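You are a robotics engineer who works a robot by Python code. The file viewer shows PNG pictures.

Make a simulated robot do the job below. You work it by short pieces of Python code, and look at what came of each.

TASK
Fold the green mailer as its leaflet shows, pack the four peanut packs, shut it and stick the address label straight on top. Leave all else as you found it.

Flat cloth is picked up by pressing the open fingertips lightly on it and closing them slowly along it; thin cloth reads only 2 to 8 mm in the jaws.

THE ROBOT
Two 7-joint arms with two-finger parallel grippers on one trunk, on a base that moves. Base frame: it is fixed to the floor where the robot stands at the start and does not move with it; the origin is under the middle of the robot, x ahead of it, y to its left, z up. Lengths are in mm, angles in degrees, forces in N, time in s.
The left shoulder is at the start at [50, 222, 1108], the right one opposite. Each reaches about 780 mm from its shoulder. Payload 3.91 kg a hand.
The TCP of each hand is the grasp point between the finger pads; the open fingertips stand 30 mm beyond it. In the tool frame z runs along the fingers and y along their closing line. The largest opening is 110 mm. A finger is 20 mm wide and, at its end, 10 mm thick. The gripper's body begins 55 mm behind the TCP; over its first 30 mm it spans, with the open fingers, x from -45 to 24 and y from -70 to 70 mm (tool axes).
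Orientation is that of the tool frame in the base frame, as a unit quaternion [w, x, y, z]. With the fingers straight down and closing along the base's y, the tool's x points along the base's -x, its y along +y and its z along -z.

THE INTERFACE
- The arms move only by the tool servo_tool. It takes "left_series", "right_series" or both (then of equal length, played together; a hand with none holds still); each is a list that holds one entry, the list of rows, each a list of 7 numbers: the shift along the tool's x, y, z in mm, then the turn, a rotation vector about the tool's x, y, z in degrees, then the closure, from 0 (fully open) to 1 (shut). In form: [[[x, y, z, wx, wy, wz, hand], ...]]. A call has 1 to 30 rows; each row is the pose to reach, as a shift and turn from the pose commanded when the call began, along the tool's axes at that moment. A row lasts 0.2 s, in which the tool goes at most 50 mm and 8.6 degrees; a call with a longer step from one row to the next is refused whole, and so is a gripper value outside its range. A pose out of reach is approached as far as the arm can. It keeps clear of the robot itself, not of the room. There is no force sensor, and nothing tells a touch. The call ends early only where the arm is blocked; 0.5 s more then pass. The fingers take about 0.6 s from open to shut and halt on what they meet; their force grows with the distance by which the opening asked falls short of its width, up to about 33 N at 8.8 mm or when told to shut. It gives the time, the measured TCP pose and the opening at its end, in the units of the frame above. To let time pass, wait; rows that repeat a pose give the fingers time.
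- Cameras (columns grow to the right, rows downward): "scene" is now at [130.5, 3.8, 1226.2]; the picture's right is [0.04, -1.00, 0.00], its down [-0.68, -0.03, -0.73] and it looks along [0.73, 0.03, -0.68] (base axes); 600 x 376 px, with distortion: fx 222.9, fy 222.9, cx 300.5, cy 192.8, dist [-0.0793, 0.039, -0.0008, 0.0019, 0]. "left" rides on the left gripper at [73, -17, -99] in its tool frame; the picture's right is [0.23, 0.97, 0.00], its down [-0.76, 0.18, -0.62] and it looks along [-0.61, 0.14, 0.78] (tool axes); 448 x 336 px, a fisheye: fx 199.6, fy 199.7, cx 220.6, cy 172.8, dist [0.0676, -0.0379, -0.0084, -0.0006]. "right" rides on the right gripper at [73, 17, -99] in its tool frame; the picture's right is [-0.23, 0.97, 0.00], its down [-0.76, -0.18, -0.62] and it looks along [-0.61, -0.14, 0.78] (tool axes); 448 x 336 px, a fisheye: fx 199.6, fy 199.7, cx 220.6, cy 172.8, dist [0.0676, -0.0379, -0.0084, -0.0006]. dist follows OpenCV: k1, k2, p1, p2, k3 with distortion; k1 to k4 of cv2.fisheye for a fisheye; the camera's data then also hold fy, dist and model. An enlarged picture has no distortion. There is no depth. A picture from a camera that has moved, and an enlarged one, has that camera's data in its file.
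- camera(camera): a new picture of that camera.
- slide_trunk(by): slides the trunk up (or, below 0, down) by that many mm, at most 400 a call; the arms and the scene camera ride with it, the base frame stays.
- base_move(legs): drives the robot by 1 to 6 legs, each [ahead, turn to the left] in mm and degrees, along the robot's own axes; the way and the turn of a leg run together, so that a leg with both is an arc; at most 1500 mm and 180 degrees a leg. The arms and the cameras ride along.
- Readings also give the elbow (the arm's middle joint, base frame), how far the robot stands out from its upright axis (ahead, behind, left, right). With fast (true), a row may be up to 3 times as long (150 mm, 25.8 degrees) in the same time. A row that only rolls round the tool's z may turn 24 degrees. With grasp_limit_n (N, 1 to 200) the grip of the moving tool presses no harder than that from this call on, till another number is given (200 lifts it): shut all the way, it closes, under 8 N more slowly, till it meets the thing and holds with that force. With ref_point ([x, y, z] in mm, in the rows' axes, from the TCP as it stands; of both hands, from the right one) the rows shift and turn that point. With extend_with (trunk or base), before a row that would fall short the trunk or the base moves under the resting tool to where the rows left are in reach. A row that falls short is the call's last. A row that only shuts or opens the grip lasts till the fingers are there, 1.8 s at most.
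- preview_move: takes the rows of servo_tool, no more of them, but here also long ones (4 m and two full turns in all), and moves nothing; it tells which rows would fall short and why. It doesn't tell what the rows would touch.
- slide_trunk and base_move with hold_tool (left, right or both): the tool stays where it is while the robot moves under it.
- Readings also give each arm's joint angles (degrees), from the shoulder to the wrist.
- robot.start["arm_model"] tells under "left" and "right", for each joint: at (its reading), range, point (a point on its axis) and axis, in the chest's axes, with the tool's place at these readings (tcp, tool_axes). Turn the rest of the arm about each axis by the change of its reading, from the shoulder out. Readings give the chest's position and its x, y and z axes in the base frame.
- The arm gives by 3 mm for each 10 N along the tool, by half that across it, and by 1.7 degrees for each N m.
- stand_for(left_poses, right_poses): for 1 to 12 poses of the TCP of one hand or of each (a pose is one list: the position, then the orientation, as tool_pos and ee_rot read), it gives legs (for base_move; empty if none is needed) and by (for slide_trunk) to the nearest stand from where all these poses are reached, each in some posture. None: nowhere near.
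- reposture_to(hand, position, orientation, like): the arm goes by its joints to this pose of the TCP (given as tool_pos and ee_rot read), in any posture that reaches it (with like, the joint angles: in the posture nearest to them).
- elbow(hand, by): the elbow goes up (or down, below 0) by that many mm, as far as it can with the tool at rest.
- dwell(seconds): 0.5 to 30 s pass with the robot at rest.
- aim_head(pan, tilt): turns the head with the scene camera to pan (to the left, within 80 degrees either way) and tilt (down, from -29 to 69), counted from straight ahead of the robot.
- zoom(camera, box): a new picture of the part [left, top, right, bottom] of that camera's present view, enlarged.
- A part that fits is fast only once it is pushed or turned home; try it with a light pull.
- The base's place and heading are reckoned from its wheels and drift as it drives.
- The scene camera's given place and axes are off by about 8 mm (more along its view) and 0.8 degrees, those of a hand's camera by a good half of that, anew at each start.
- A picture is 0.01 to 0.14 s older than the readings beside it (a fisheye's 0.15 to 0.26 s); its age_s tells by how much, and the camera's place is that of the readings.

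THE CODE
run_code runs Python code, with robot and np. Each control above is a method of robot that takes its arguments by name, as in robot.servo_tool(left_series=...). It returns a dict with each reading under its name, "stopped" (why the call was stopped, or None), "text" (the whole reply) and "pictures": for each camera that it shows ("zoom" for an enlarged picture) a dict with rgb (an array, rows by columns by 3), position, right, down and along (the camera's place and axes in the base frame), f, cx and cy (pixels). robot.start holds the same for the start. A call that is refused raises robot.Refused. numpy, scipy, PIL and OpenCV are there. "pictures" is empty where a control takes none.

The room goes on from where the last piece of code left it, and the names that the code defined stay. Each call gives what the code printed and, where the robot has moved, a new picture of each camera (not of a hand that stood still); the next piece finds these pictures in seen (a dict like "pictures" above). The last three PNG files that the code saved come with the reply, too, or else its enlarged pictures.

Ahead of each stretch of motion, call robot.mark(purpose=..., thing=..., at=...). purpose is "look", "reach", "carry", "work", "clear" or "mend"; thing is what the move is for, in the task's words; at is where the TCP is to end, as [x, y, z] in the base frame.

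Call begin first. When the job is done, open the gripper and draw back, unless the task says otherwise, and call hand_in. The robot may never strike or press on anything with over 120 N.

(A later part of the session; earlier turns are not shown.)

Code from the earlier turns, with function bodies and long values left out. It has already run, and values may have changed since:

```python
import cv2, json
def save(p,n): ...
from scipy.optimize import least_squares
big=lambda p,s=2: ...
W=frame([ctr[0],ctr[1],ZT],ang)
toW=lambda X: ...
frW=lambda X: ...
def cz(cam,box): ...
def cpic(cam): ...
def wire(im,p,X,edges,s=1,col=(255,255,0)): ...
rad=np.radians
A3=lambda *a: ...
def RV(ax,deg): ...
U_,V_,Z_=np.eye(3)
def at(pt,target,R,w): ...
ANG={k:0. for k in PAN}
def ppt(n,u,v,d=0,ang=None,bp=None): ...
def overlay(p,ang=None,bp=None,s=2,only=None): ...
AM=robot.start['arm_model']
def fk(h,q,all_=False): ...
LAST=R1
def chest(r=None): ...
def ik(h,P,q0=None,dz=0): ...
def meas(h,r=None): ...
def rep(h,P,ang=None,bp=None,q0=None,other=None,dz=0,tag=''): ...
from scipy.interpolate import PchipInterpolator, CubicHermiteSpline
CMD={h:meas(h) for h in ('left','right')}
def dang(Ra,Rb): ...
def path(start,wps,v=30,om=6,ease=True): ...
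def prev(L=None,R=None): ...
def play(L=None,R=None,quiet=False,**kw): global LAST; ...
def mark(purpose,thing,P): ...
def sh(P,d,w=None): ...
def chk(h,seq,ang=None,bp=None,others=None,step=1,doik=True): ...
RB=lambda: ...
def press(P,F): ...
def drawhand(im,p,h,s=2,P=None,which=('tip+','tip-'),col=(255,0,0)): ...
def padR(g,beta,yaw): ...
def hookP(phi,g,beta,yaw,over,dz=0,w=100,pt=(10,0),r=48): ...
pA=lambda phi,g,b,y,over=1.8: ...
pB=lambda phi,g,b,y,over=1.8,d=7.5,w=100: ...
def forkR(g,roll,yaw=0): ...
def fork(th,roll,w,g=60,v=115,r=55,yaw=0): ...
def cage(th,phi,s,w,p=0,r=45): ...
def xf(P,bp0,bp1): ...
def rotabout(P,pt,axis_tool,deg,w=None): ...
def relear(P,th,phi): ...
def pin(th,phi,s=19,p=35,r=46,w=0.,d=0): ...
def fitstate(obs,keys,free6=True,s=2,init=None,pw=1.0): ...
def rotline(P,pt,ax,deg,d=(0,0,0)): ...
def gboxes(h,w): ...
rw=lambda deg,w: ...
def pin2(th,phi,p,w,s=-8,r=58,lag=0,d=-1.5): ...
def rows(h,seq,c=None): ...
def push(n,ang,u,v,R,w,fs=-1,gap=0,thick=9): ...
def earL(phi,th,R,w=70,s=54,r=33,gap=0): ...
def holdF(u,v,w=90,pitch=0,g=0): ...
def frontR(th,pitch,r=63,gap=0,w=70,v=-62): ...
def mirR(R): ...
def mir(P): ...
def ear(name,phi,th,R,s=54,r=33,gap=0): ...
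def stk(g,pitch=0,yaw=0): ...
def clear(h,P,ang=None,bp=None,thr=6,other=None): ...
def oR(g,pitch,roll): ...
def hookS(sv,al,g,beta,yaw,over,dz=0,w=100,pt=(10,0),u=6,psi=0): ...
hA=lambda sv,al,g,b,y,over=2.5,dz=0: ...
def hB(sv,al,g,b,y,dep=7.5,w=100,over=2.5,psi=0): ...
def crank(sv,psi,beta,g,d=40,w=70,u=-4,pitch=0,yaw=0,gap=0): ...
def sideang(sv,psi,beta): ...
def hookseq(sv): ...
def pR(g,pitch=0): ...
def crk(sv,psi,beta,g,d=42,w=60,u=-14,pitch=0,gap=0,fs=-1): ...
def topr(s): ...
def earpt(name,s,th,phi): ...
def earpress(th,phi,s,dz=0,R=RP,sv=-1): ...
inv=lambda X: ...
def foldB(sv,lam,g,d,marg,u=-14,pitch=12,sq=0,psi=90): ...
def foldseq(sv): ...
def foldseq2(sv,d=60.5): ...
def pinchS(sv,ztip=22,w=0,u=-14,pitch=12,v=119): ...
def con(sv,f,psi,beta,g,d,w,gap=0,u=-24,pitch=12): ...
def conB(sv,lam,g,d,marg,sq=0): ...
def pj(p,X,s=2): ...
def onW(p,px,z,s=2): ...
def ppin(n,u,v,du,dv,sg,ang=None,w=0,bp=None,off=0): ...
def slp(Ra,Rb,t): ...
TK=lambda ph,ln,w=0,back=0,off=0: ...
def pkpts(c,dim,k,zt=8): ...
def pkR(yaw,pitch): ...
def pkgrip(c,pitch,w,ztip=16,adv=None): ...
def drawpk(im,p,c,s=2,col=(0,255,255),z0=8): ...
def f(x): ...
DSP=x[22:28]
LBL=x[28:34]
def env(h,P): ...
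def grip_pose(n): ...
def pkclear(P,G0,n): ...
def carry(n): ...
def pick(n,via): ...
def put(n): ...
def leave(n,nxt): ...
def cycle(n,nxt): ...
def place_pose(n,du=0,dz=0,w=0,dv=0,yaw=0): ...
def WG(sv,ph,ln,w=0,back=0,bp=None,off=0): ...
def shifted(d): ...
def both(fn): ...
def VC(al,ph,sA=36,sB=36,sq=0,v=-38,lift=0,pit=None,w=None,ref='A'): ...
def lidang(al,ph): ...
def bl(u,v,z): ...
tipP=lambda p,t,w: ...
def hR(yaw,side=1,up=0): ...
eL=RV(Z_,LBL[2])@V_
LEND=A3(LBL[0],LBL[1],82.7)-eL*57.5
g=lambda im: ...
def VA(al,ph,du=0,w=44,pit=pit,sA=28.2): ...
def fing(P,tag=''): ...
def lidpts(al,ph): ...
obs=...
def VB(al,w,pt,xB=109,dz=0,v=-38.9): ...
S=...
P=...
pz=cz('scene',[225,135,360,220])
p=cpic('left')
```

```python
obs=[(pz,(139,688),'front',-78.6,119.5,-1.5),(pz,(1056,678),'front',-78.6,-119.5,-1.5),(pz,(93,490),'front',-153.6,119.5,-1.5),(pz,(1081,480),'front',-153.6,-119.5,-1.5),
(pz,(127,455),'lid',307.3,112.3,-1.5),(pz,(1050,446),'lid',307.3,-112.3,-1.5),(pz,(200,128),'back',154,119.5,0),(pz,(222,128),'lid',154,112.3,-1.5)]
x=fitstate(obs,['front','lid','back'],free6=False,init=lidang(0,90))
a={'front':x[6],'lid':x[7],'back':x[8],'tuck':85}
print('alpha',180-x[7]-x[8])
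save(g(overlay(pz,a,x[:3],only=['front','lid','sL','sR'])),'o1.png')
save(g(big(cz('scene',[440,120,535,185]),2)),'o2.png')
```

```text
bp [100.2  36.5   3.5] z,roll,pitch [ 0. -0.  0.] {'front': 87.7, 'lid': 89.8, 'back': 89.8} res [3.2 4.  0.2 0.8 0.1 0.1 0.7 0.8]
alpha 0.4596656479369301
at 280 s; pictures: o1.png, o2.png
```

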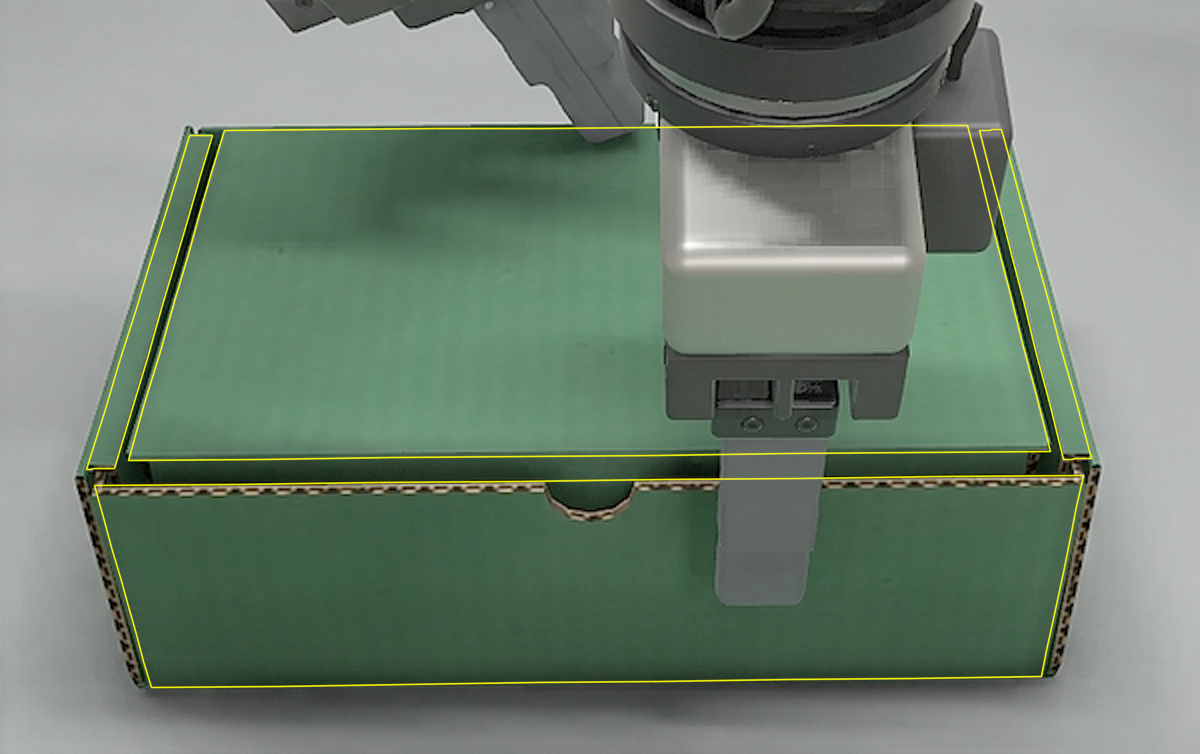

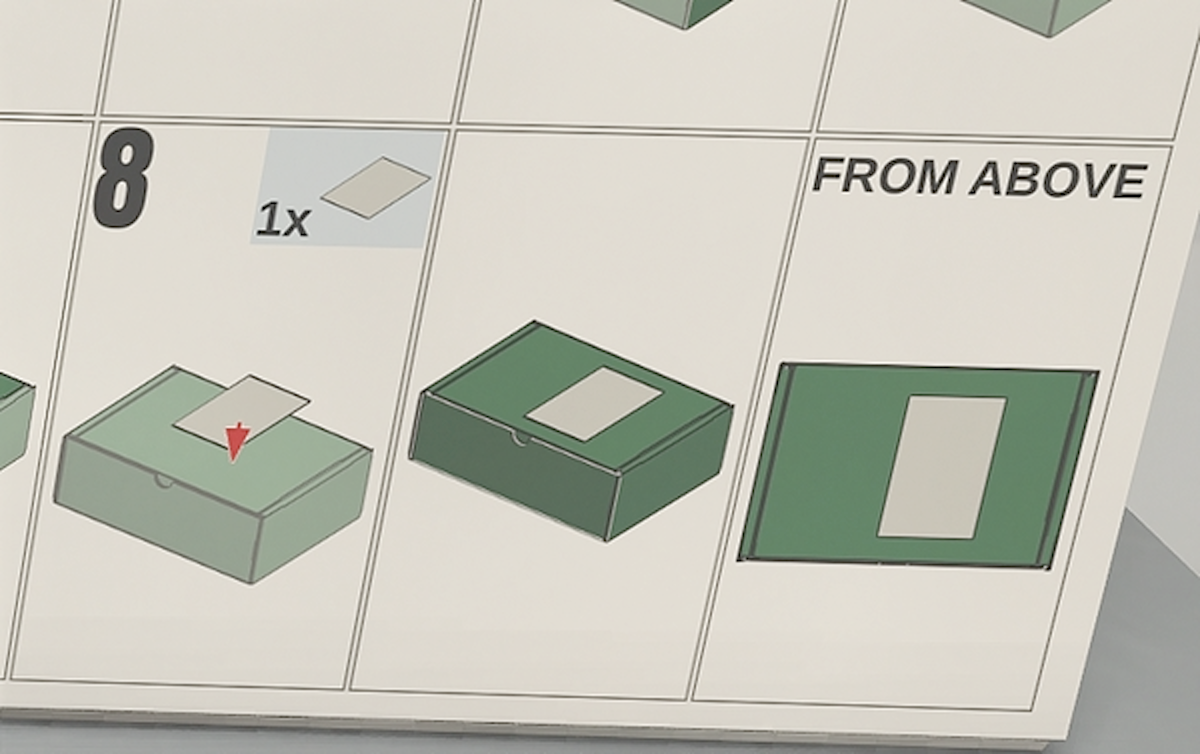

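```python
BP=A3(100.2,36.5,3.5); ANG.update(front=87.7,back=89.8,lid=90.2,tuck=85)
P1=VB(-1.3,70,13,xB=110)
S=path(CMD['right'],[(P1,3)])
mark('work','lid of the green mailer',P1); play(R=S,quiet=True)
P2=sh(P1,(0,0,20)); L2=sh(CMD['left'],(0,2,22))
mark('clear','lid of the green mailer',P2); play(L=path(CMD['left'],[(L2,4)]),R=path(CMD['right'],[(P2,4)]))
pz=cz('scene',[225,135,360,220]); save(g(big(pz,2)),'o1.png')
pl=cz('scene',[110,112,200,172]); save(g(big(pl,2)),'o2.png')
```

```text
left tcp [170.2  50.2 131.8] err [ 0.9  0.1 -0.5] rot [-0.1 -0.1  0.2] w 0.0/0.0 q [ 100.   17. -103.   55.  -65.   60.   33.]
right tcp [ 31.9  -6.9 116.9] err [ 1.1 -0.2 -0.4] rot [ 0.3  0.2 -0.3] w 69.8/70.0 q [ 114.    9. -114.   85.  -76.   68.  -22.]
chest [-460.3   -5.8  263.5] t 282.3
at 282 s; pictures: scene, right, left, o1.png, o2.png
```

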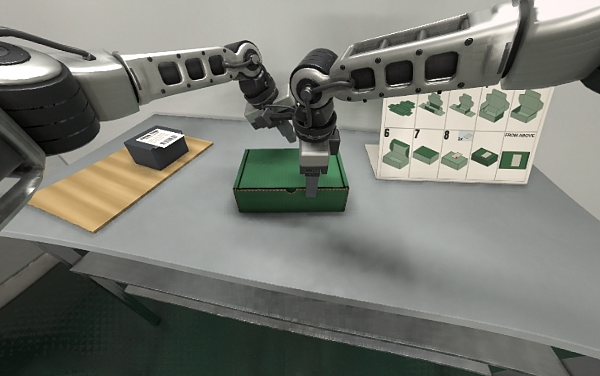

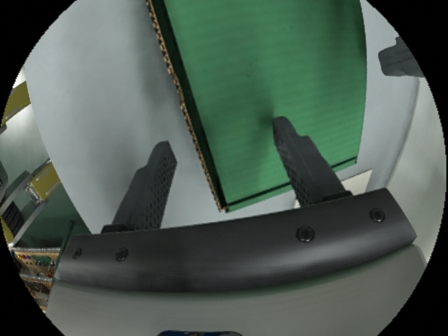

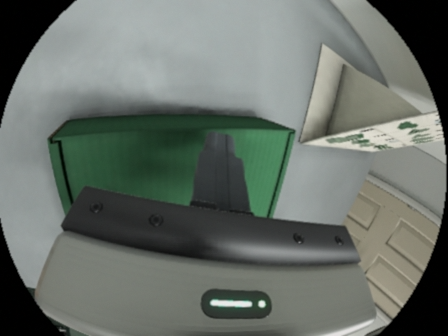

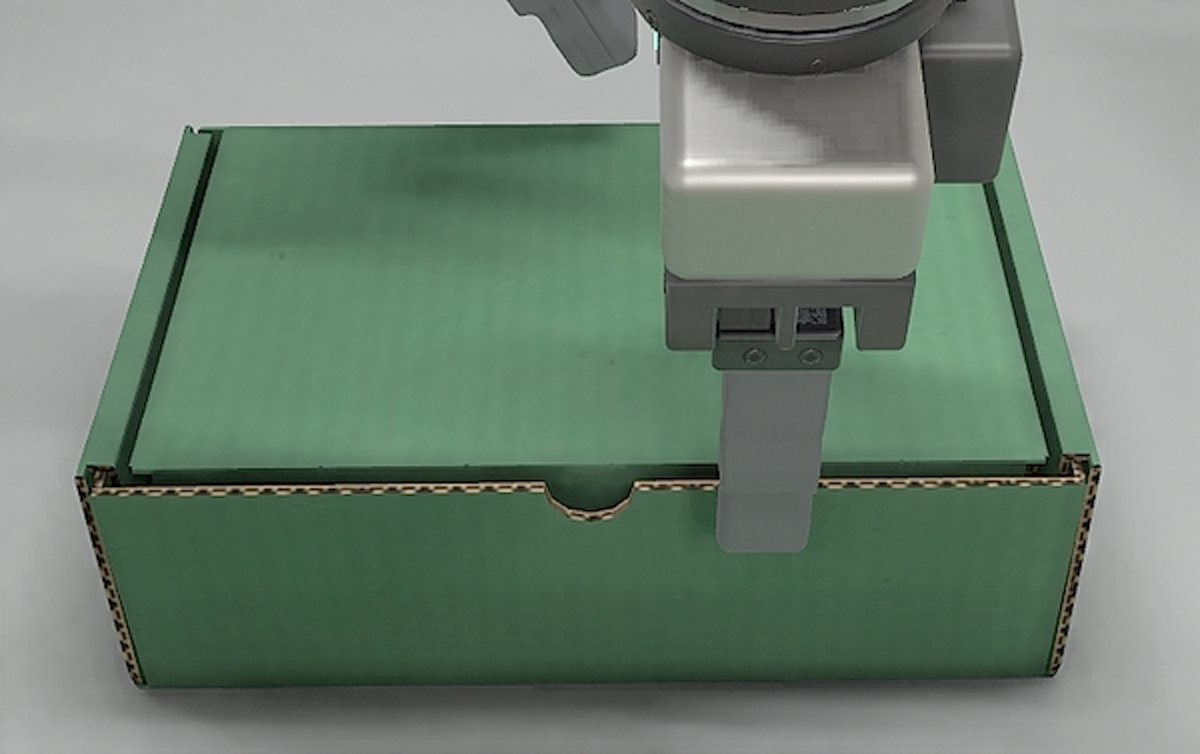

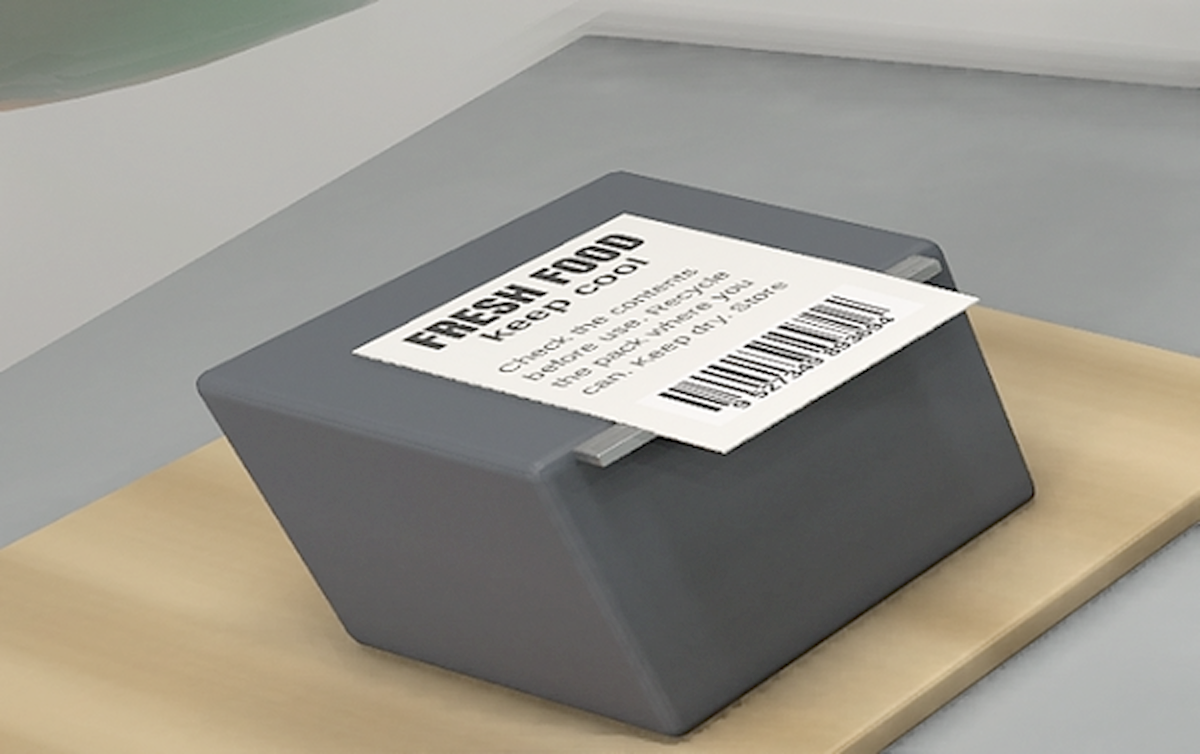

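```python
obs=[(pz,(93,490),'front',-153.6,119.5,-1.5),(pz,(1081,480),'front',-153.6,-119.5,-1.5),
(pz,(132,468),'lid',307.3,112.3,-1.5),(pz,(1046,459),'lid',307.3,-112.3,-1.5),(pz,(200,128),'back',154,119.5,0),(pz,(222,128),'lid',154,112.3,-1.5)]
x=fitstate(obs,['lid'],free6=False)
ANG['lid']=float(x[6])
print(AM['left']['range'])
print(LBL,LEND,eL,DSP)
for px in ((351,352),(626,213),(979,299),(724,453)): print(onW(pl,px,82.7))
print({k:v for k,v in LAST.items() if 'elbow' in k})
GR=at((0,0,30),np.r_[LEND[:2],82.7]+16*np.r_[eL[:2],0],hR(38,1),30)
for q0 in ([40,20,-60,80,10,-70,47],[60,30,-90,80,10,-70,47],[20,20,-20,80,0,-60,0],[98,17,-104,80,-66,58,33],[98,17,-104,80,20,-70,47]):
    q=rep('left',GR,q0=q0)
S=path(CMD['left'],[sh(GR,(0,0,100)),GR]); prev(L=S)
```

```text
bp [100.4  36.6   3.5] z,roll,pitch [-0. -0. -0.] {'lid': 91.4} res [0.4 0.7 0.7 0.4 0.6 0.9]
[[-66.0, 170.0], [-23.0, 147.0], [-147.0, 147.0], [2.0, 144.0], [-164.0, 164.0], [-115.0, 115.0], [-172.0, 172.0]]
[220.2 427.4 -20.1  75.4 115.   82.8] [200.5 373.4  82.7] [0.3 0.9 0. ] [230.8 455.8 -19.4 117.  106.3  71.9]
[204.  494.5  82.7]
[276.  468.8  82.7]
[236.  361.   82.7]
[164.2 386.   82.7]
{'left_elbow': [548.6, 112.0, 1158.8], 'right_elbow': [435.9, -424.8, 1223.4]}
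 tcp [182.3 369.9  82.7] q [ 59.  42. -76.  79. -24. -74.  12.] err 0.0 {'dispenser': 13.3, 'label': 9.3}
 tcp [182.3 369.9  82.7] q [  75.   43. -102.   79.  -12.  -78.   24.] err 0.0 {'dispenser': 13.3, 'label': 9.3}
 tcp [182.3 369.9  82.7] q [ 37.  30. -35.  79. -44. -61.  -8.] err 0.0 {'dispenser': 13.3, 'label': 9.3}
 tcp [182.3 369.9  82.7] q [ 67.  43. -89.  79. -18. -76.  18.] err 0.0 {'dispenser': 13.3, 'label': 9.3}
 tcp [182.3 369.9  82.7] q [  91.   37. -130.   79.    2.  -79.   39.] err 0.0 {'dispenser': 13.3, 'label': 9.3}
PREVIEW left hand would fall short: row 11, 12, 13, 14, 15, 16, 17, 18, 19, 20, 21, 22, 23, 24, 25 (row 11: joint 5 at its end (1 is at the shoulder); short by 4.0 mm and 1.0 degrees; another posture of the arm reaches the last pose; with extend_with the robot looks for a place from which the rows are in reach)
at 282 s; pictures: scene
```

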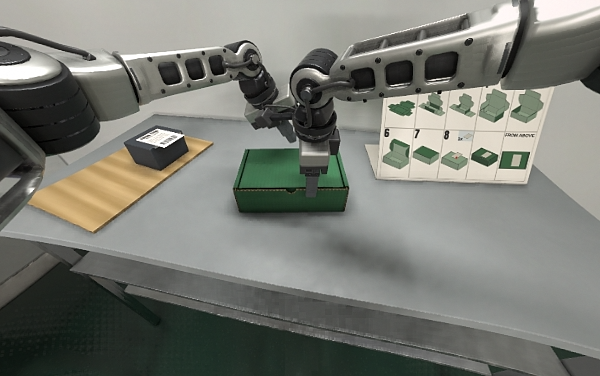

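```python
def fkW(h,q,w=0):
    c,C=chest(); p,T,pts=fk(h,q,True)
    return (toW(C@p+c),W[1].T@C@T,float(w)),np.array([toW(C@x+c) for x in pts])
tip=lambda P:P[0]+30*P[1][:,2]
zg=GR[1][:,2]
PRE=sh(GR,-70*zg+A3(0,0,45),40)
q1=rep('left',PRE,q0=[91,37,-125,79,2,-79,39])
q0=np.array(LAST['left_joint angles'])
print(fkW('left',q0)[0][0],meas('left')[0])
for t in np.linspace(0,1,11):
    q=q0+(q1-q0)*t; P,pts=fkW('left',q,30)
    print(round(t,1),np.round(q),'tip',np.round(tip(P)),'elb',np.round(pts[3]),'wr',np.round(pts[5]),clear('left',P,other=meas('right'),thr=15))
SJ=[fkW('left',q0+(q1-q0)*t,30)[0] for t in np.linspace(0,1,25)[1:]]
prev(L=SJ)
```

```text
tcp [127.2 326.8 127.7] q [  97.   42. -127.   99.    3.  -93.   32.] err 0.0 {}
[169.6  49.9 133.6] [170.2  50.2 131.8]
0.0 [ 100.   17. -103.   55.  -65.   60.   33.] tip [177.  38. 107.] elb [-122.  284.  309.] wr [120. 128. 300.] {}
0.1 [ 100.   20. -105.   60.  -58.   45.   33.] tip [194.  11. 120.] elb [-125.  297.  306.] wr [113. 135. 282.] {}
0.2 [  99.   22. -108.   64.  -51.   30.   33.] tip [209.  -4. 138.] elb [-129.  309.  304.] wr [104. 142. 265.] {}
0.3 [  99.   25. -110.   68.  -45.   14.   33.] tip [225.  -2. 157.] elb [-132.  321.  301.] wr [ 93. 150. 246.] {'hand': 32.8}
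0.4 [  99.   27. -113.   73.  -38.   -1.   33.] tip [240.  16. 174.] elb [-137.  333.  298.] wr [ 81. 158. 228.] {'hand': 28.4}
0.5 [  99.   29. -115.   77.  -31.  -17.   33.] tip [253.  50. 185.] elb [-142.  345.  295.] wr [ 68. 167. 209.] {'hand': 29.8}
0.6 [  98.   32. -117.   82.  -24.  -32.   33.] tip [259.  98. 186.] elb [-148.  357.  293.] wr [ 53. 176. 191.] {'hand': 36.1}
0.7 [  98.   34. -120.   86.  -18.  -47.   33.] tip [255. 157. 179.] elb [-154.  368.  290.] wr [ 36. 184. 174.] {}
0.8 [  98.   37. -122.   90.  -11.  -63.   33.] tip [236. 221. 164.] elb [-160.  379.  287.] wr [ 18. 193. 157.] {}
0.9 [  98.   39. -124.   95.   -4.  -78.   32.] tip [202. 286. 145.] elb [-168.  390.  284.] wr [ -1. 202. 142.] {}
1.0 [  97.   42. -127.   99.    3.  -93.   32.] tip [151. 345. 128.] elb [-175.  401.  281.] wr [-23. 210. 128.] {}
PREVIEW every row is in reach
at 282 s; pictures: scene
```

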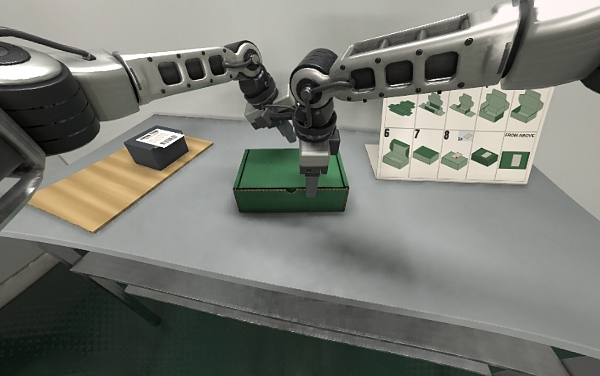

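```python
LZ=lambda u:inv(ppt('lid',154+78.9-u,0,-1.5))[2]
print('lid z',[round(LZ(u),1) for u in (-57,0,57)])
# label frame: origin centre, x along its long axis (away from barcode end)
def LF(c,yaw,dip=0,roll=0): return (np.array(c,float),RV(Z_,yaw)@RV(V_,dip)@RV(U_,roll))
LF0=LF((220.1,427.6,82.7),70.2)
GRIP=(LF0[1].T@(GR[0]-LF0[0]),LF0[1].T@GR[1])
def hold(F,w=0,G=None): G=G or GRIP; return (F[0]+F[1]@G[0],F[1]@G[1],float(w))
def onlid(dip,h=0,du=0,dv=0,dy=0):
    R=RV(Z_,BP[2]+dy)@RV(V_,dip); far=bl(57.5+du,-20+dv,LZ(57.5)+h); return (far-R@A3(57.5,0,0),R)
PL=hold(onlid(10))
Sc=path(GR,[sh(GR,A3(0,0,50)-30*np.r_[eL[:2],0],0),hold(LF((170,230,160),38,3)),hold(onlid(8,35)),PL])
q=rep('left',GR,q0=q1)
for i,P in enumerate(Sc):
    q,e=ik('left',P,q)
    if i%2==0 or i==len(Sc)-1: print(i,np.round(P[0]),np.round(q),round(e,1),np.round(fkW('left',q)[1][[3,5]]).tolist(),clear('left',P,thr=10))
prev(L=SJ[2::3]+[GR]+Sc[::-1][::2][::-1])
def rP(u,v,h,w=36,pt=12,g_=0): return at((-10,0,30),bl(u,v,LZ(u)+h),pR(g_,pt),w)
RW=rP(0,-165,75)
SR=path(CMD['right'],[sh(CMD['right'],(-3,-12,30),60),RW])
chk('right',SR,others=SJ,step=3)
for u in (45,0,-45): rep('right',rP(u,-20,0),other=PL)
prev(R=SR+[rP(45,-20,30),rP(45,-20,0)])
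```

```text
lid z [np.float64(75.6), np.float64(76.8), np.float64(77.9)]
 tcp [182.3 369.9  82.7] q [  90.   37. -128.   79.    1.  -79.   37.] err 0.0 {'dispenser': 13.3, 'label': 9.3}
0 [178. 359. 108.] [  94.   38. -127.   83.    2.  -81.   34.] 0.0 [[-164.0, 387.0, 267.0], [29.0, 242.0, 108.0]] {'label': 8.0}
2 [163. 321. 142.] [  98.   39. -125.   92.    4.  -86.   31.] 0.0 [[-166.0, 388.0, 287.0], [10.0, 210.0, 143.0]] {}
4 [139. 270. 157.] [ 102.   42. -126.  105.   -0.  -84.   30.] 0.0 [[-178.0, 401.0, 301.0], [-35.0, 194.0, 160.0]] {}
6 [113. 214. 163.] [ 105.   44. -127.  115.   -6.  -77.   30.] 0.0 [[-189.0, 412.0, 309.0], [-75.0, 185.0, 171.0]] {}
8 [ 87. 154. 162.] [ 105.   43. -127.  121.  -10.  -72.   31.] 0.0 [[-185.0, 407.0, 312.0], [-102.0, 167.0, 173.0]] {}
10 [ 58.  85. 154.] [ 104.   39. -127.  124.  -15.  -67.   33.] 0.0 [[-171.0, 390.0, 310.0], [-123.0, 143.0, 168.0]] {}
12 [ 38.  36. 140.] [ 102.   35. -126.  124.  -18.  -62.   34.] 0.0 [[-157.0, 371.0, 303.0], [-130.0, 123.0, 159.0]] {}
14 [ 35.  29. 100.] [  97.   33. -127.  120.  -22.  -61.   37.] 0.0 [[-150.0, 363.0, 282.0], [-129.0, 120.0, 128.0]] {'fin-/front': 9.1, 'tip-/lid': 8.4, 'fin-/lid': 8.0}
PREVIEW every row is in reach
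0 tcp [ 27.8 -17.3 145.5] q [ 117.   12. -112.   87.  -75.   71.  -24.] err 0.0 {}
3 tcp [ 34.  -44.8 160.9] q [ 118.   16. -113.   88.  -73.   72.  -20.] err 0.0 {}
6 tcp [ 50.7 -72.1 171.2] q [ 120.   18. -114.   85.  -71.   73.   -8.] err 0.0 {}
9 tcp [ 72.6 -96.6 177.9] q [ 120.   19. -117.   81.  -69.   73.    8.] err 0.0 {}
12 tcp [  94.3 -115.7  181.6] q [ 120.   19. -119.   75.  -66.   73.   25.] err 0.0 {}
15 tcp [ 110.6 -126.6  183.1] q [ 119.   18. -120.   70.  -64.   73.   36.] err 0.0 {}
16 tcp [ 113.8 -128.   183.2] q [ 119.   18. -121.   68.  -64.   73.   39.] err 0.0 {}
 tcp [149.9  19.5 109.1] q [ 100.  -13. -115.   28.  -69.   76.   35.] err 0.0 {'tip+/lid': 0.4, 'tip-/lid': 0.4}
 tcp [105.   16.8 108.2] q [ 108.   -4. -119.   56.  -66.   69.   50.] err 0.0 {'tip+/lid': 0.4, 'tip-/lid': 0.4, 'hand': 28.4}
 tcp [ 60.   14.  107.3] q [ 115.    0. -122.   73.  -66.   64.   59.] err 0.0 {'tip+/lid': 0.4, 'tip-/lid': 0.4, 'hand': -0.8}
PREVIEW right hand would fall short: row 19 (row 19: the arm would meet the other arm; short by 5.0 mm and 0.0 degrees; the last pose is in reach with the trunk moved by -50.0 mm; with extend_with the robot looks for a place from which the rows are in reach)
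at 282 s; pictures: scene
```

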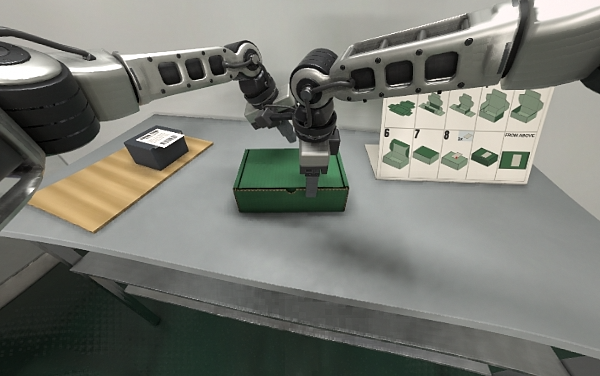

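```python
PRE=sh(GR,-72*zg+A3(0,0,48),26); PRE2=sh(GR,-42*zg,26)
q1,_=ik('left',PRE,[91,37,-125,79,2,-79,39]); q2,_=ik('left',PRE2,q1)
sp=PchipInterpolator([0,0.86,1],np.array([q0,q1,q2]))
N=28; tt=np.linspace(0,1,N+1)[1:]; tt=0.65*tt+0.35*(3*tt**2-2*tt**3)
SL=[fkW('left',sp(t),min(26,60*t))[0] for t in tt]; SL[-1]=PRE2
print([(round(np.linalg.norm(a[0]-b[0])),round(dang(a[1],b[1]),1)) for a,b in zip([CMD['left']]+SL,SL)])
def rP(u,v,h,w=36,pt=20,g_=0): return at((-10,0,30),bl(u,v,LZ(u)+h),pR(g_,pt),w)
RW=rP(0,-160,70)
SR=path(CMD['right'],[sh(CMD['right'],(-5,-14,28),62),RW],om=7)
print(len(SR))
for i,P in enumerate(SL):
    c=clear('left',P,other=SR[min(i,len(SR)-1)],thr=15)
    if c: print(i,c)
chk('right',SR,step=3)
print([np.round(fkW('left',sp(t))[1][5]).tolist() for t in tt[-8:]])
prev(L=SL,R=SR)
```

```text
[(20, np.float64(8.2)), (18, np.float64(8.4)), (16, np.float64(8.8)), (14, np.float64(9.0)), (13, np.float64(9.1)), (14, np.float64(9.2)), (18, np.float64(9.2)), (22, np.float64(9.1)), (26, np.float64(9.0)), (28, np.float64(8.7)), (30, np.float64(8.3)), (31, np.float64(7.9)), (30, np.float64(7.4)), (29, np.float64(6.8)), (27, np.float64(6.2)), (24, np.float64(5.5)), (21, np.float64(4.7)), (18, np.float64(4.0)), (15, np.float64(3.2)), (12, np.float64(2.5)), (9, np.float64(1.8)), (7, np.float64(1.2)), (5, np.float64(0.7)), (6, np.float64(0.4)), (12, np.float64(0.3)), (14, np.float64(0.2)), (14, np.float64(0.2)), (12, np.float64(0.5))]
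17
1 {'hand': 39.6}
2 {'hand': 31.0}
3 {'hand': 23.7}
4 {'hand': 32.1}
5 {'hand': 38.8}
27 {'label': 14.8}
0 tcp [ 26.3 -17.6 141.3] q [ 116.   12. -113.   87.  -75.   70.  -23.] err 0.0 {}
3 tcp [ 31.2 -44.9 157.2] q [ 118.   16. -113.   89.  -74.   71.  -20.] err 0.0 {}
6 tcp [ 47.1 -71.2 166.8] q [ 120.   20. -115.   89.  -74.   70.   -7.] err 0.0 {}
9 tcp [ 68.3 -94.4 173.2] q [ 121.   22. -117.   87.  -73.   68.   12.] err 0.0 {}
12 tcp [  89.5 -112.2  176.8] q [ 121.   22. -120.   84.  -73.   66.   31.] err 0.0 {}
15 tcp [ 105.7 -122.1  178.3] q [ 121.   22. -121.   80.  -72.   65.   45.] err 0.0 {}
16 tcp [ 109.1 -123.3  178.4] q [ 121.   21. -122.   79.  -72.   65.   48.] err 0.0 {}
[[-22.0, 206.0, 138.0], [-23.0, 207.0, 135.0], [-24.0, 208.0, 131.0], [-23.0, 210.0, 126.0], [-18.0, 214.0, 116.0], [-12.0, 218.0, 104.0], [-6.0, 223.0, 93.0], [-0.0, 227.0, 83.0]]
PREVIEW every row is in reach
at 282 s; pictures: scene
```

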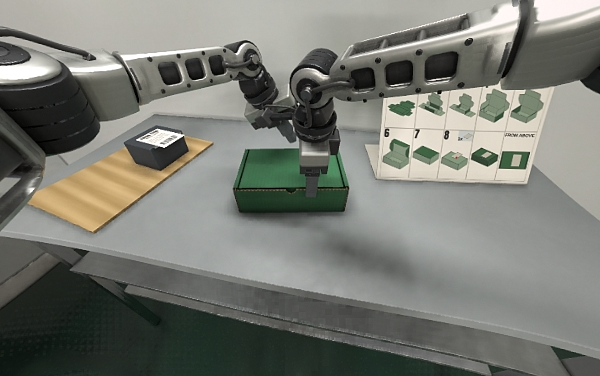

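```python
def resample(D,v=30,om=7,start=None):
    s=np.r_[0,np.cumsum([np.hypot(np.linalg.norm(a[0]-b[0])/v,dang(a[1],b[1])/om) for a,b in zip(D,D[1:])])]
    N=int(np.ceil(s[-1]))+1; st=np.r_[0.6,np.ones(N-3),0.8,0.4]; st=np.cumsum(st)/st.sum()*s[-1]
    return [D[int(np.argmin(abs(s-x)))] for x in st]
qm=q0+(q1-q0)*0.5+np.array([3,7,0,6,0,0,0])
sp=CubicSpline([0,0.43,0.86,1],np.array([q0,qm,q1,q2]),bc_type='natural') if False else None
from scipy.interpolate import CubicSpline
qa=q1+np.array([1,0,0,0,0,6,0])
ts=[0,0.45,0.9,1]; Y=np.array([q0,qm,qa,q2]); d=np.array([(qm-q0)/0.45,(qa-q0)/0.9,(q2-qm)/0.55*0.5+(q2-qa)/0.1*0.5,(q2-qa)/0.1]); d[2,5]=-40; d[2,3]=0
sp=CubicHermiteSpline(ts,Y,d)
D=[fkW('left',sp(t),min(26,60*t))[0] for t in np.linspace(0,1,800)]
SL=resample(D,v=36,om=7.8); SL[-1]=PRE2
print(len(SL),[(round(np.linalg.norm(a[0]-b[0])),round(float(dang(a[1],b[1])),1)) for a,b in zip([CMD['left']]+SL,SL)])
for i,P in enumerate(SL):
    c=clear('left',P,other=SR[min(i,len(SR)-1)],thr=15)
    print(i,np.round(tip(P)),np.round(P[0]-190*P[1][:,2]),c)
prev(L=SL,R=SR)
```

```text
25 [(9, 4.5), (12, 7.3), (11, 7.1), (12, 7.3), (12, 7.2), (13, 7.0), (14, 7.2), (15, 6.9), (16, 6.9), (16, 6.6), (17, 6.6), (19, 6.6), (20, 6.5), (20, 6.3), (21, 6.1), (22, 6.1), (22, 6.0), (23, 5.9), (23, 5.7), (24, 5.5), (26, 5.3), (29, 4.5), (31, 2.8), (25, 2.7), (13, 1.3)]
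0 [182.  31. 112.] [117. 132. 296.] {}
1 [190.  22. 122.] [112. 141. 290.] {}
2 [198.  16. 134.] [107. 149. 284.] {}
3 [205.  14. 147.] [100. 158. 277.] {}
4 [212.  17. 161.] [ 94. 166. 270.] {}
5 [218.  22. 174.] [ 87. 174. 264.] {}
6 [224.  32. 186.] [ 79. 182. 256.] {}
7 [229.  45. 197.] [ 71. 189. 249.] {}
8 [234.  60. 205.] [ 64. 194. 241.] {}
9 [239.  77. 210.] [ 56. 199. 234.] {}
10 [242.  97. 213.] [ 49. 202. 226.] {}
11 [244. 118. 216.] [ 42. 205. 219.] {}
12 [245. 141. 218.] [ 36. 207. 214.] {}
13 [245. 164. 218.] [ 29. 208. 209.] {}
14 [242. 187. 217.] [ 23. 210. 205.] {}
15 [237. 211. 214.] [ 17. 211. 200.] {}
16 [230. 234. 208.] [ 12. 211. 195.] {}
17 [221. 257. 201.] [  6. 212. 189.] {}
18 [210. 278. 191.] [  0. 212. 183.] {}
19 [197. 297. 179.] [ -6. 212. 174.] {}
20 [182. 314. 162.] [-12. 211. 162.] {}
21 [167. 326. 138.] [-19. 209. 145.] {}
22 [163. 338. 109.] [-18. 212. 118.] {}
23 [170. 354.  92.] [ -5. 222.  95.] {}
24 [173. 363.  83.] [ -0. 227.  83.] {'label': 14.8}
PREVIEW every row is in reach
at 282 s; pictures: scene
```

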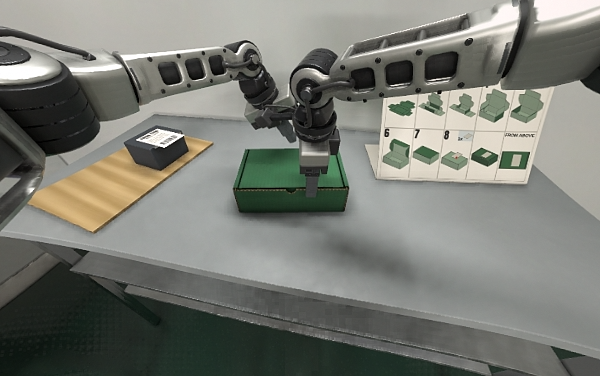

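```python
mark('reach','address label',PRE2); play(L=SL,R=SR)
pl=cz('scene',[110,112,200,172]); im=big(pl,2).copy(); drawhand(im,pl,'left'); save(im,'o1.png')
ph=cpic('left'); im=big(ph,2).copy()
def lblpoly(F): return np.array([F[0]+F[1]@A3(a*57.5,b*37.8,0) for a,b in ((-1,1),(1,1),(1,-1),(-1,-1))])
wire(im,ph,frW(lblpoly(LF0)),[(0,1),(1,2),(2,3),(3,0)],2,(255,0,0)); drawhand(im,ph,'left',col=(255,255,0)); save(im,'o2.png')
```

```text
left tcp [149.4 343.1  83.4] err [ 0.2 -1.   0.7] rot [-0.1 -0.1  0.1] w 26.0/26.0 q [  88.   40. -122.   88.   -2.  -88.   34.]
right tcp [ 110.5 -124.1  178.3] err [ 1.4 -0.9 -0.1] rot [ 0.  -0.1  0. ] w 35.7/36.0 q [ 121.   21. -122.   80.  -72.   64.   48.]
chest [-460.6   -6.4  263.8] t 287.7
at 288 s; pictures: scene, right, left, o1.png, o2.png
```

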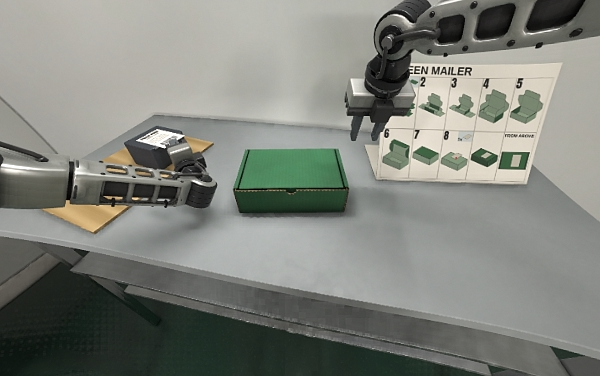

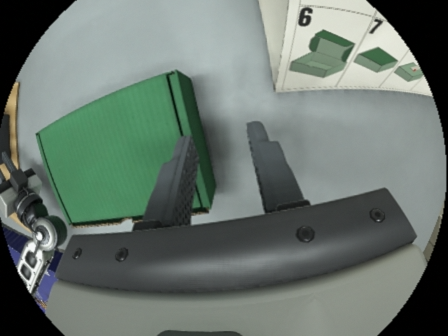

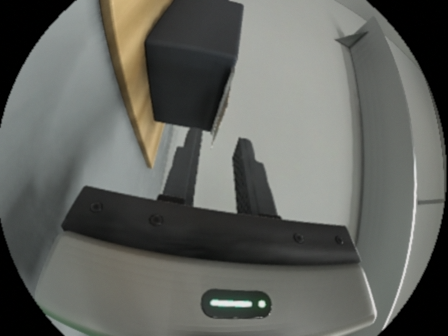

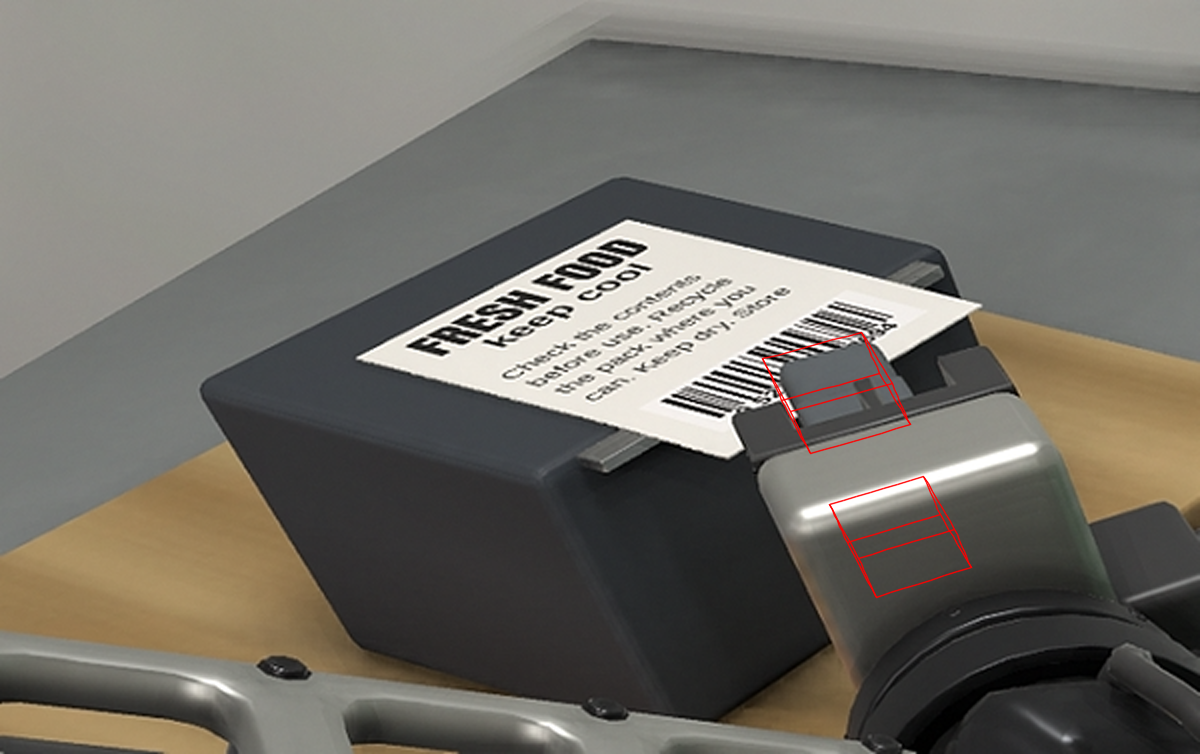

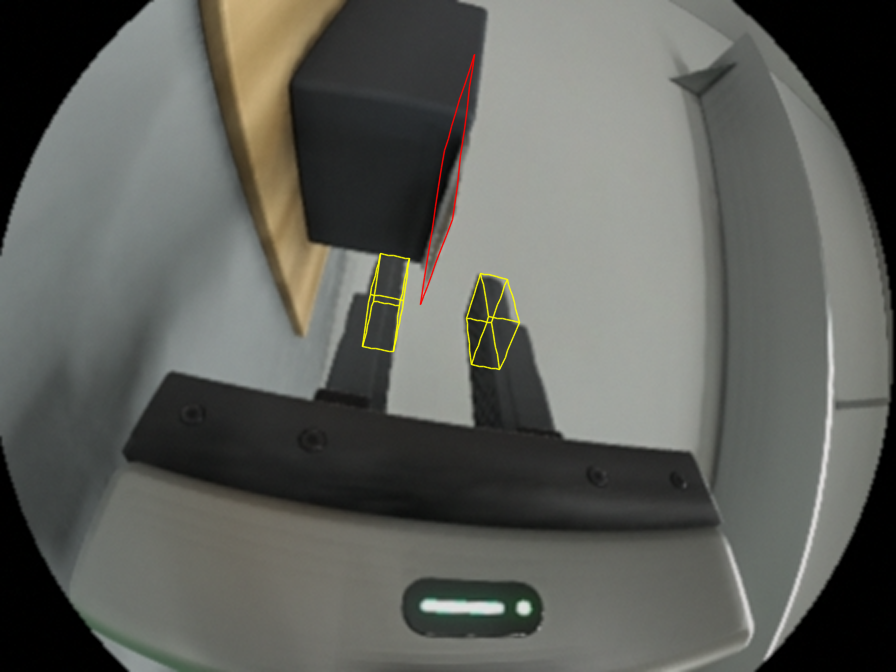

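```python
pzh=cz('left',[170,60,290,180]); im=g(big(pzh,2)).copy()
for X in lblpoly(LF0): 
    x=pj(pzh,X)[0]; cv2.drawMarker(im,(int(x[0]),int(x[1])),(255,0,0),cv2.MARKER_CROSS,9,1); print(x)
drawhand(im,pzh,'left',col=(255,255,0)); save(im,'o1.png'); print(im.shape)
for px in ((356,358),(629,220),(982,305),(728,459)): print(onW(pl,px,82.7))
```

```text
[409.5 417. ]
[ 498.5 -293.5]
[382.6 157.2]
[302.3 709.9]
(896, 896, 3)
[204.2 494.3  82.7]
[275.6 468.5  82.7]
[236.2 360.9  82.7]
[164.5 386.   82.7]
at 288 s; pictures: o1.png
```

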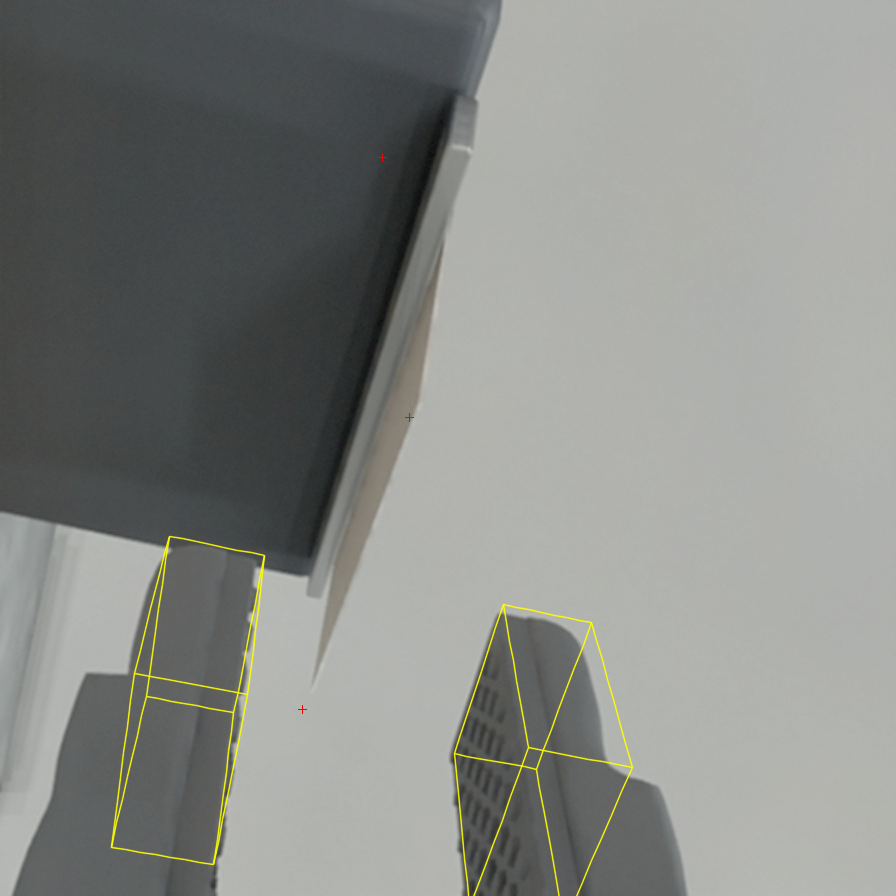

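```python
def tri(ob):
    f=lambda X:np.concatenate([(pj(p,X)[0]-px)/p['f']*np.linalg.norm(frW(X)-p['position'])/2*wt for p,px,wt in ob])
    r=least_squares(f,A3(200,380,83)); return r.x,np.round(r.fun,1)
c1,r1=tri([(pzh,(420,404),2),(pl,(728,459),1)]); c2,r2=tri([(pzh,(313,691),2),(pl,(982,305),1)])
print(c1,r1,c2,r2,np.linalg.norm(c1-c2),np.degrees(np.arctan2(*(c1-c2)[[1,0]]))-90)
e=A3(np.cos(rad(70.3)),np.sin(rad(70.3)),0); E=(c1+c2)/2
LF0=LF(E+57.5*e,70.3)
GR=at((0,0,30),E+16*e,hR(38,1),16); print(GR[0],tip(GR))
GRIP=(LF0[1].T@(GR[0]-LF0[0]),LF0[1].T@GR[1])
```

```text
[164.2 387.1  83.1] [-0.8  0.9 -1.7 -0.3] [237.3 363.3  83.3] [-1.5  1.2 -2.5 -1.3] 76.83760348572658 71.98329146624849
[182.5 371.8  83.2] [206.1 390.3  83.2]
at 288 s; pictures: none, as the robot has not moved
```

```python
S=path(CMD['left'],[(sh(GR,(0,0,0),14),5)])
mark('reach','address label',GR); play(L=S+[sh(GR,(0,0,0),0)])
pl=cz('scene',[110,112,200,172]); save(big(pl,2),'o1.png')
pzh=cz('left',[150,60,290,200]); save(g(big(pzh,2)),'o2.png')
```

```text
left tcp [182.2 372.7  85.5] err [-0.3  0.9  2.3] rot [ 0.1 -0.3  0.2] w 0.1/0.0 q [  87.   39. -121.   78.   -3.  -79.   34.]
right tcp [ 110.4 -124.3  178.3] err [ 1.3 -1.  -0.1] rot [ 0.  -0.1  0. ] w 35.7/36.0 q [ 121.   21. -122.   80.  -72.   64.   48.]
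chest [-460.7   -6.6  263.9] t 289.6
at 290 s; pictures: scene, left, o1.png, o2.png
```

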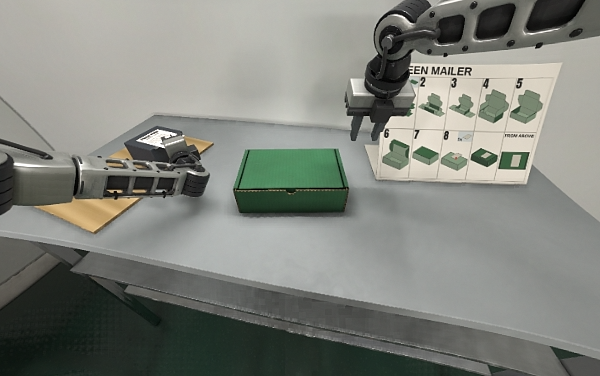

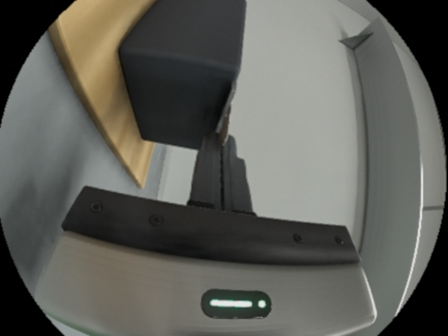

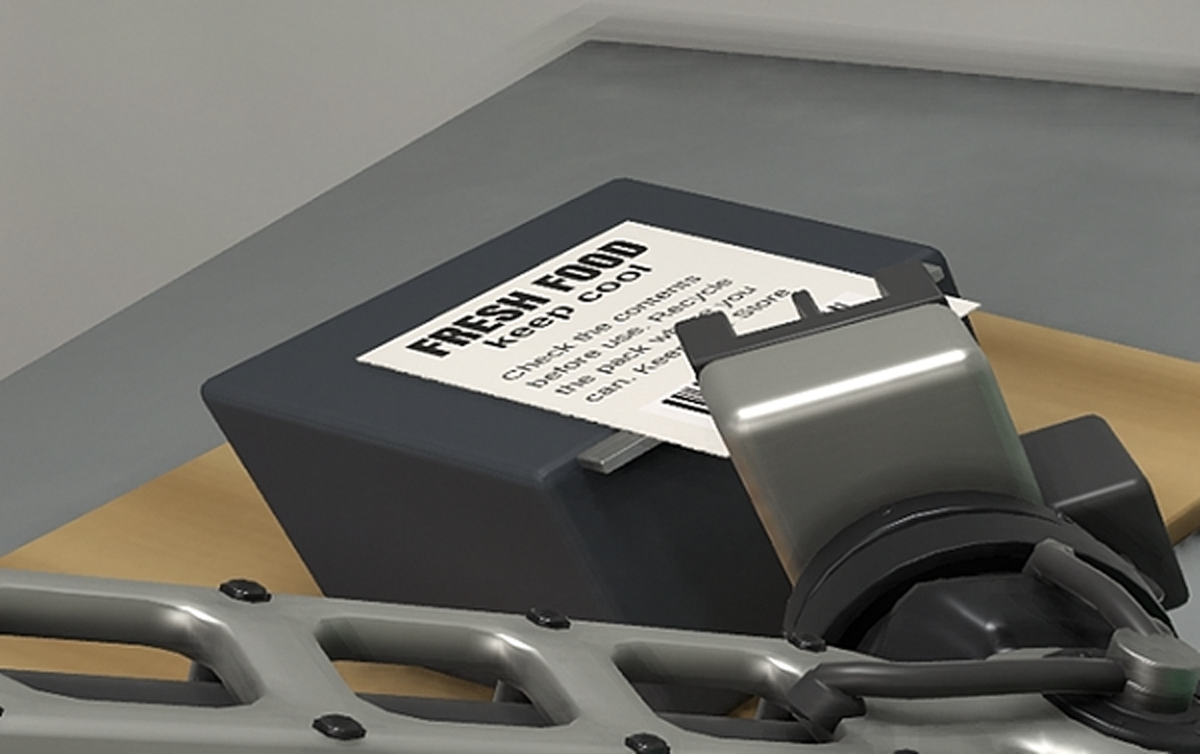

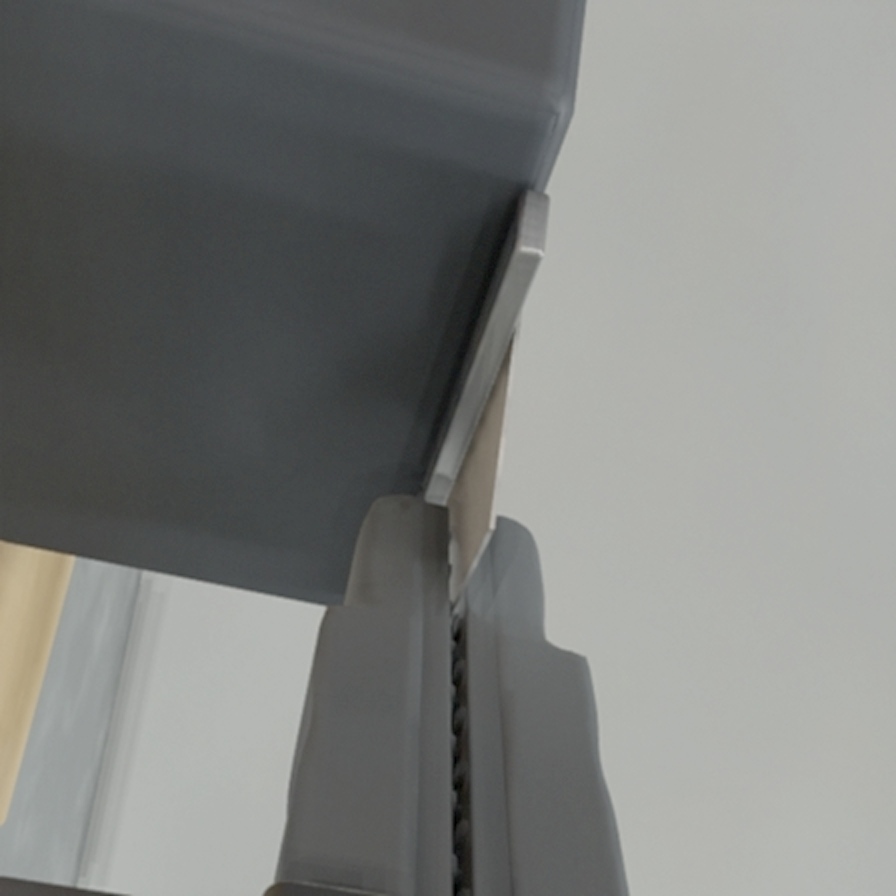

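```python
G0=sh(GR,(0,0,0),0)
S=path(CMD['left'],[(sh(G0,-14*e+A3(0,0,7)),3),(sh(G0,-32*e+A3(0,0,45)),4)])
mark('carry','address label',S[-1]); play(L=S)
pl=cz('scene',[110,100,215,172]); save(big(pl,2),'o1.png')
pzh=cz('left',[130,10,330,210]); save(g(big(pzh,2)),'o2.png')
```

```text
left tcp [171.4 342.7 128.8] err [-0.3  1.   0.6] rot [-0.2  0.1  0.2] w 0.1/0.0 q [  93.   40. -121.   87.    2.  -85.   29.]
right tcp [ 110.5 -124.   178.4] err [ 1.4 -0.8  0. ] rot [ 0.  -0.1  0. ] w 35.7/36.0 q [ 122.   21. -121.   79.  -72.   65.   48.]
chest [-461.    -5.9  260.4] t 291.5
at 291 s; pictures: scene, left, o1.png, o2.png
```

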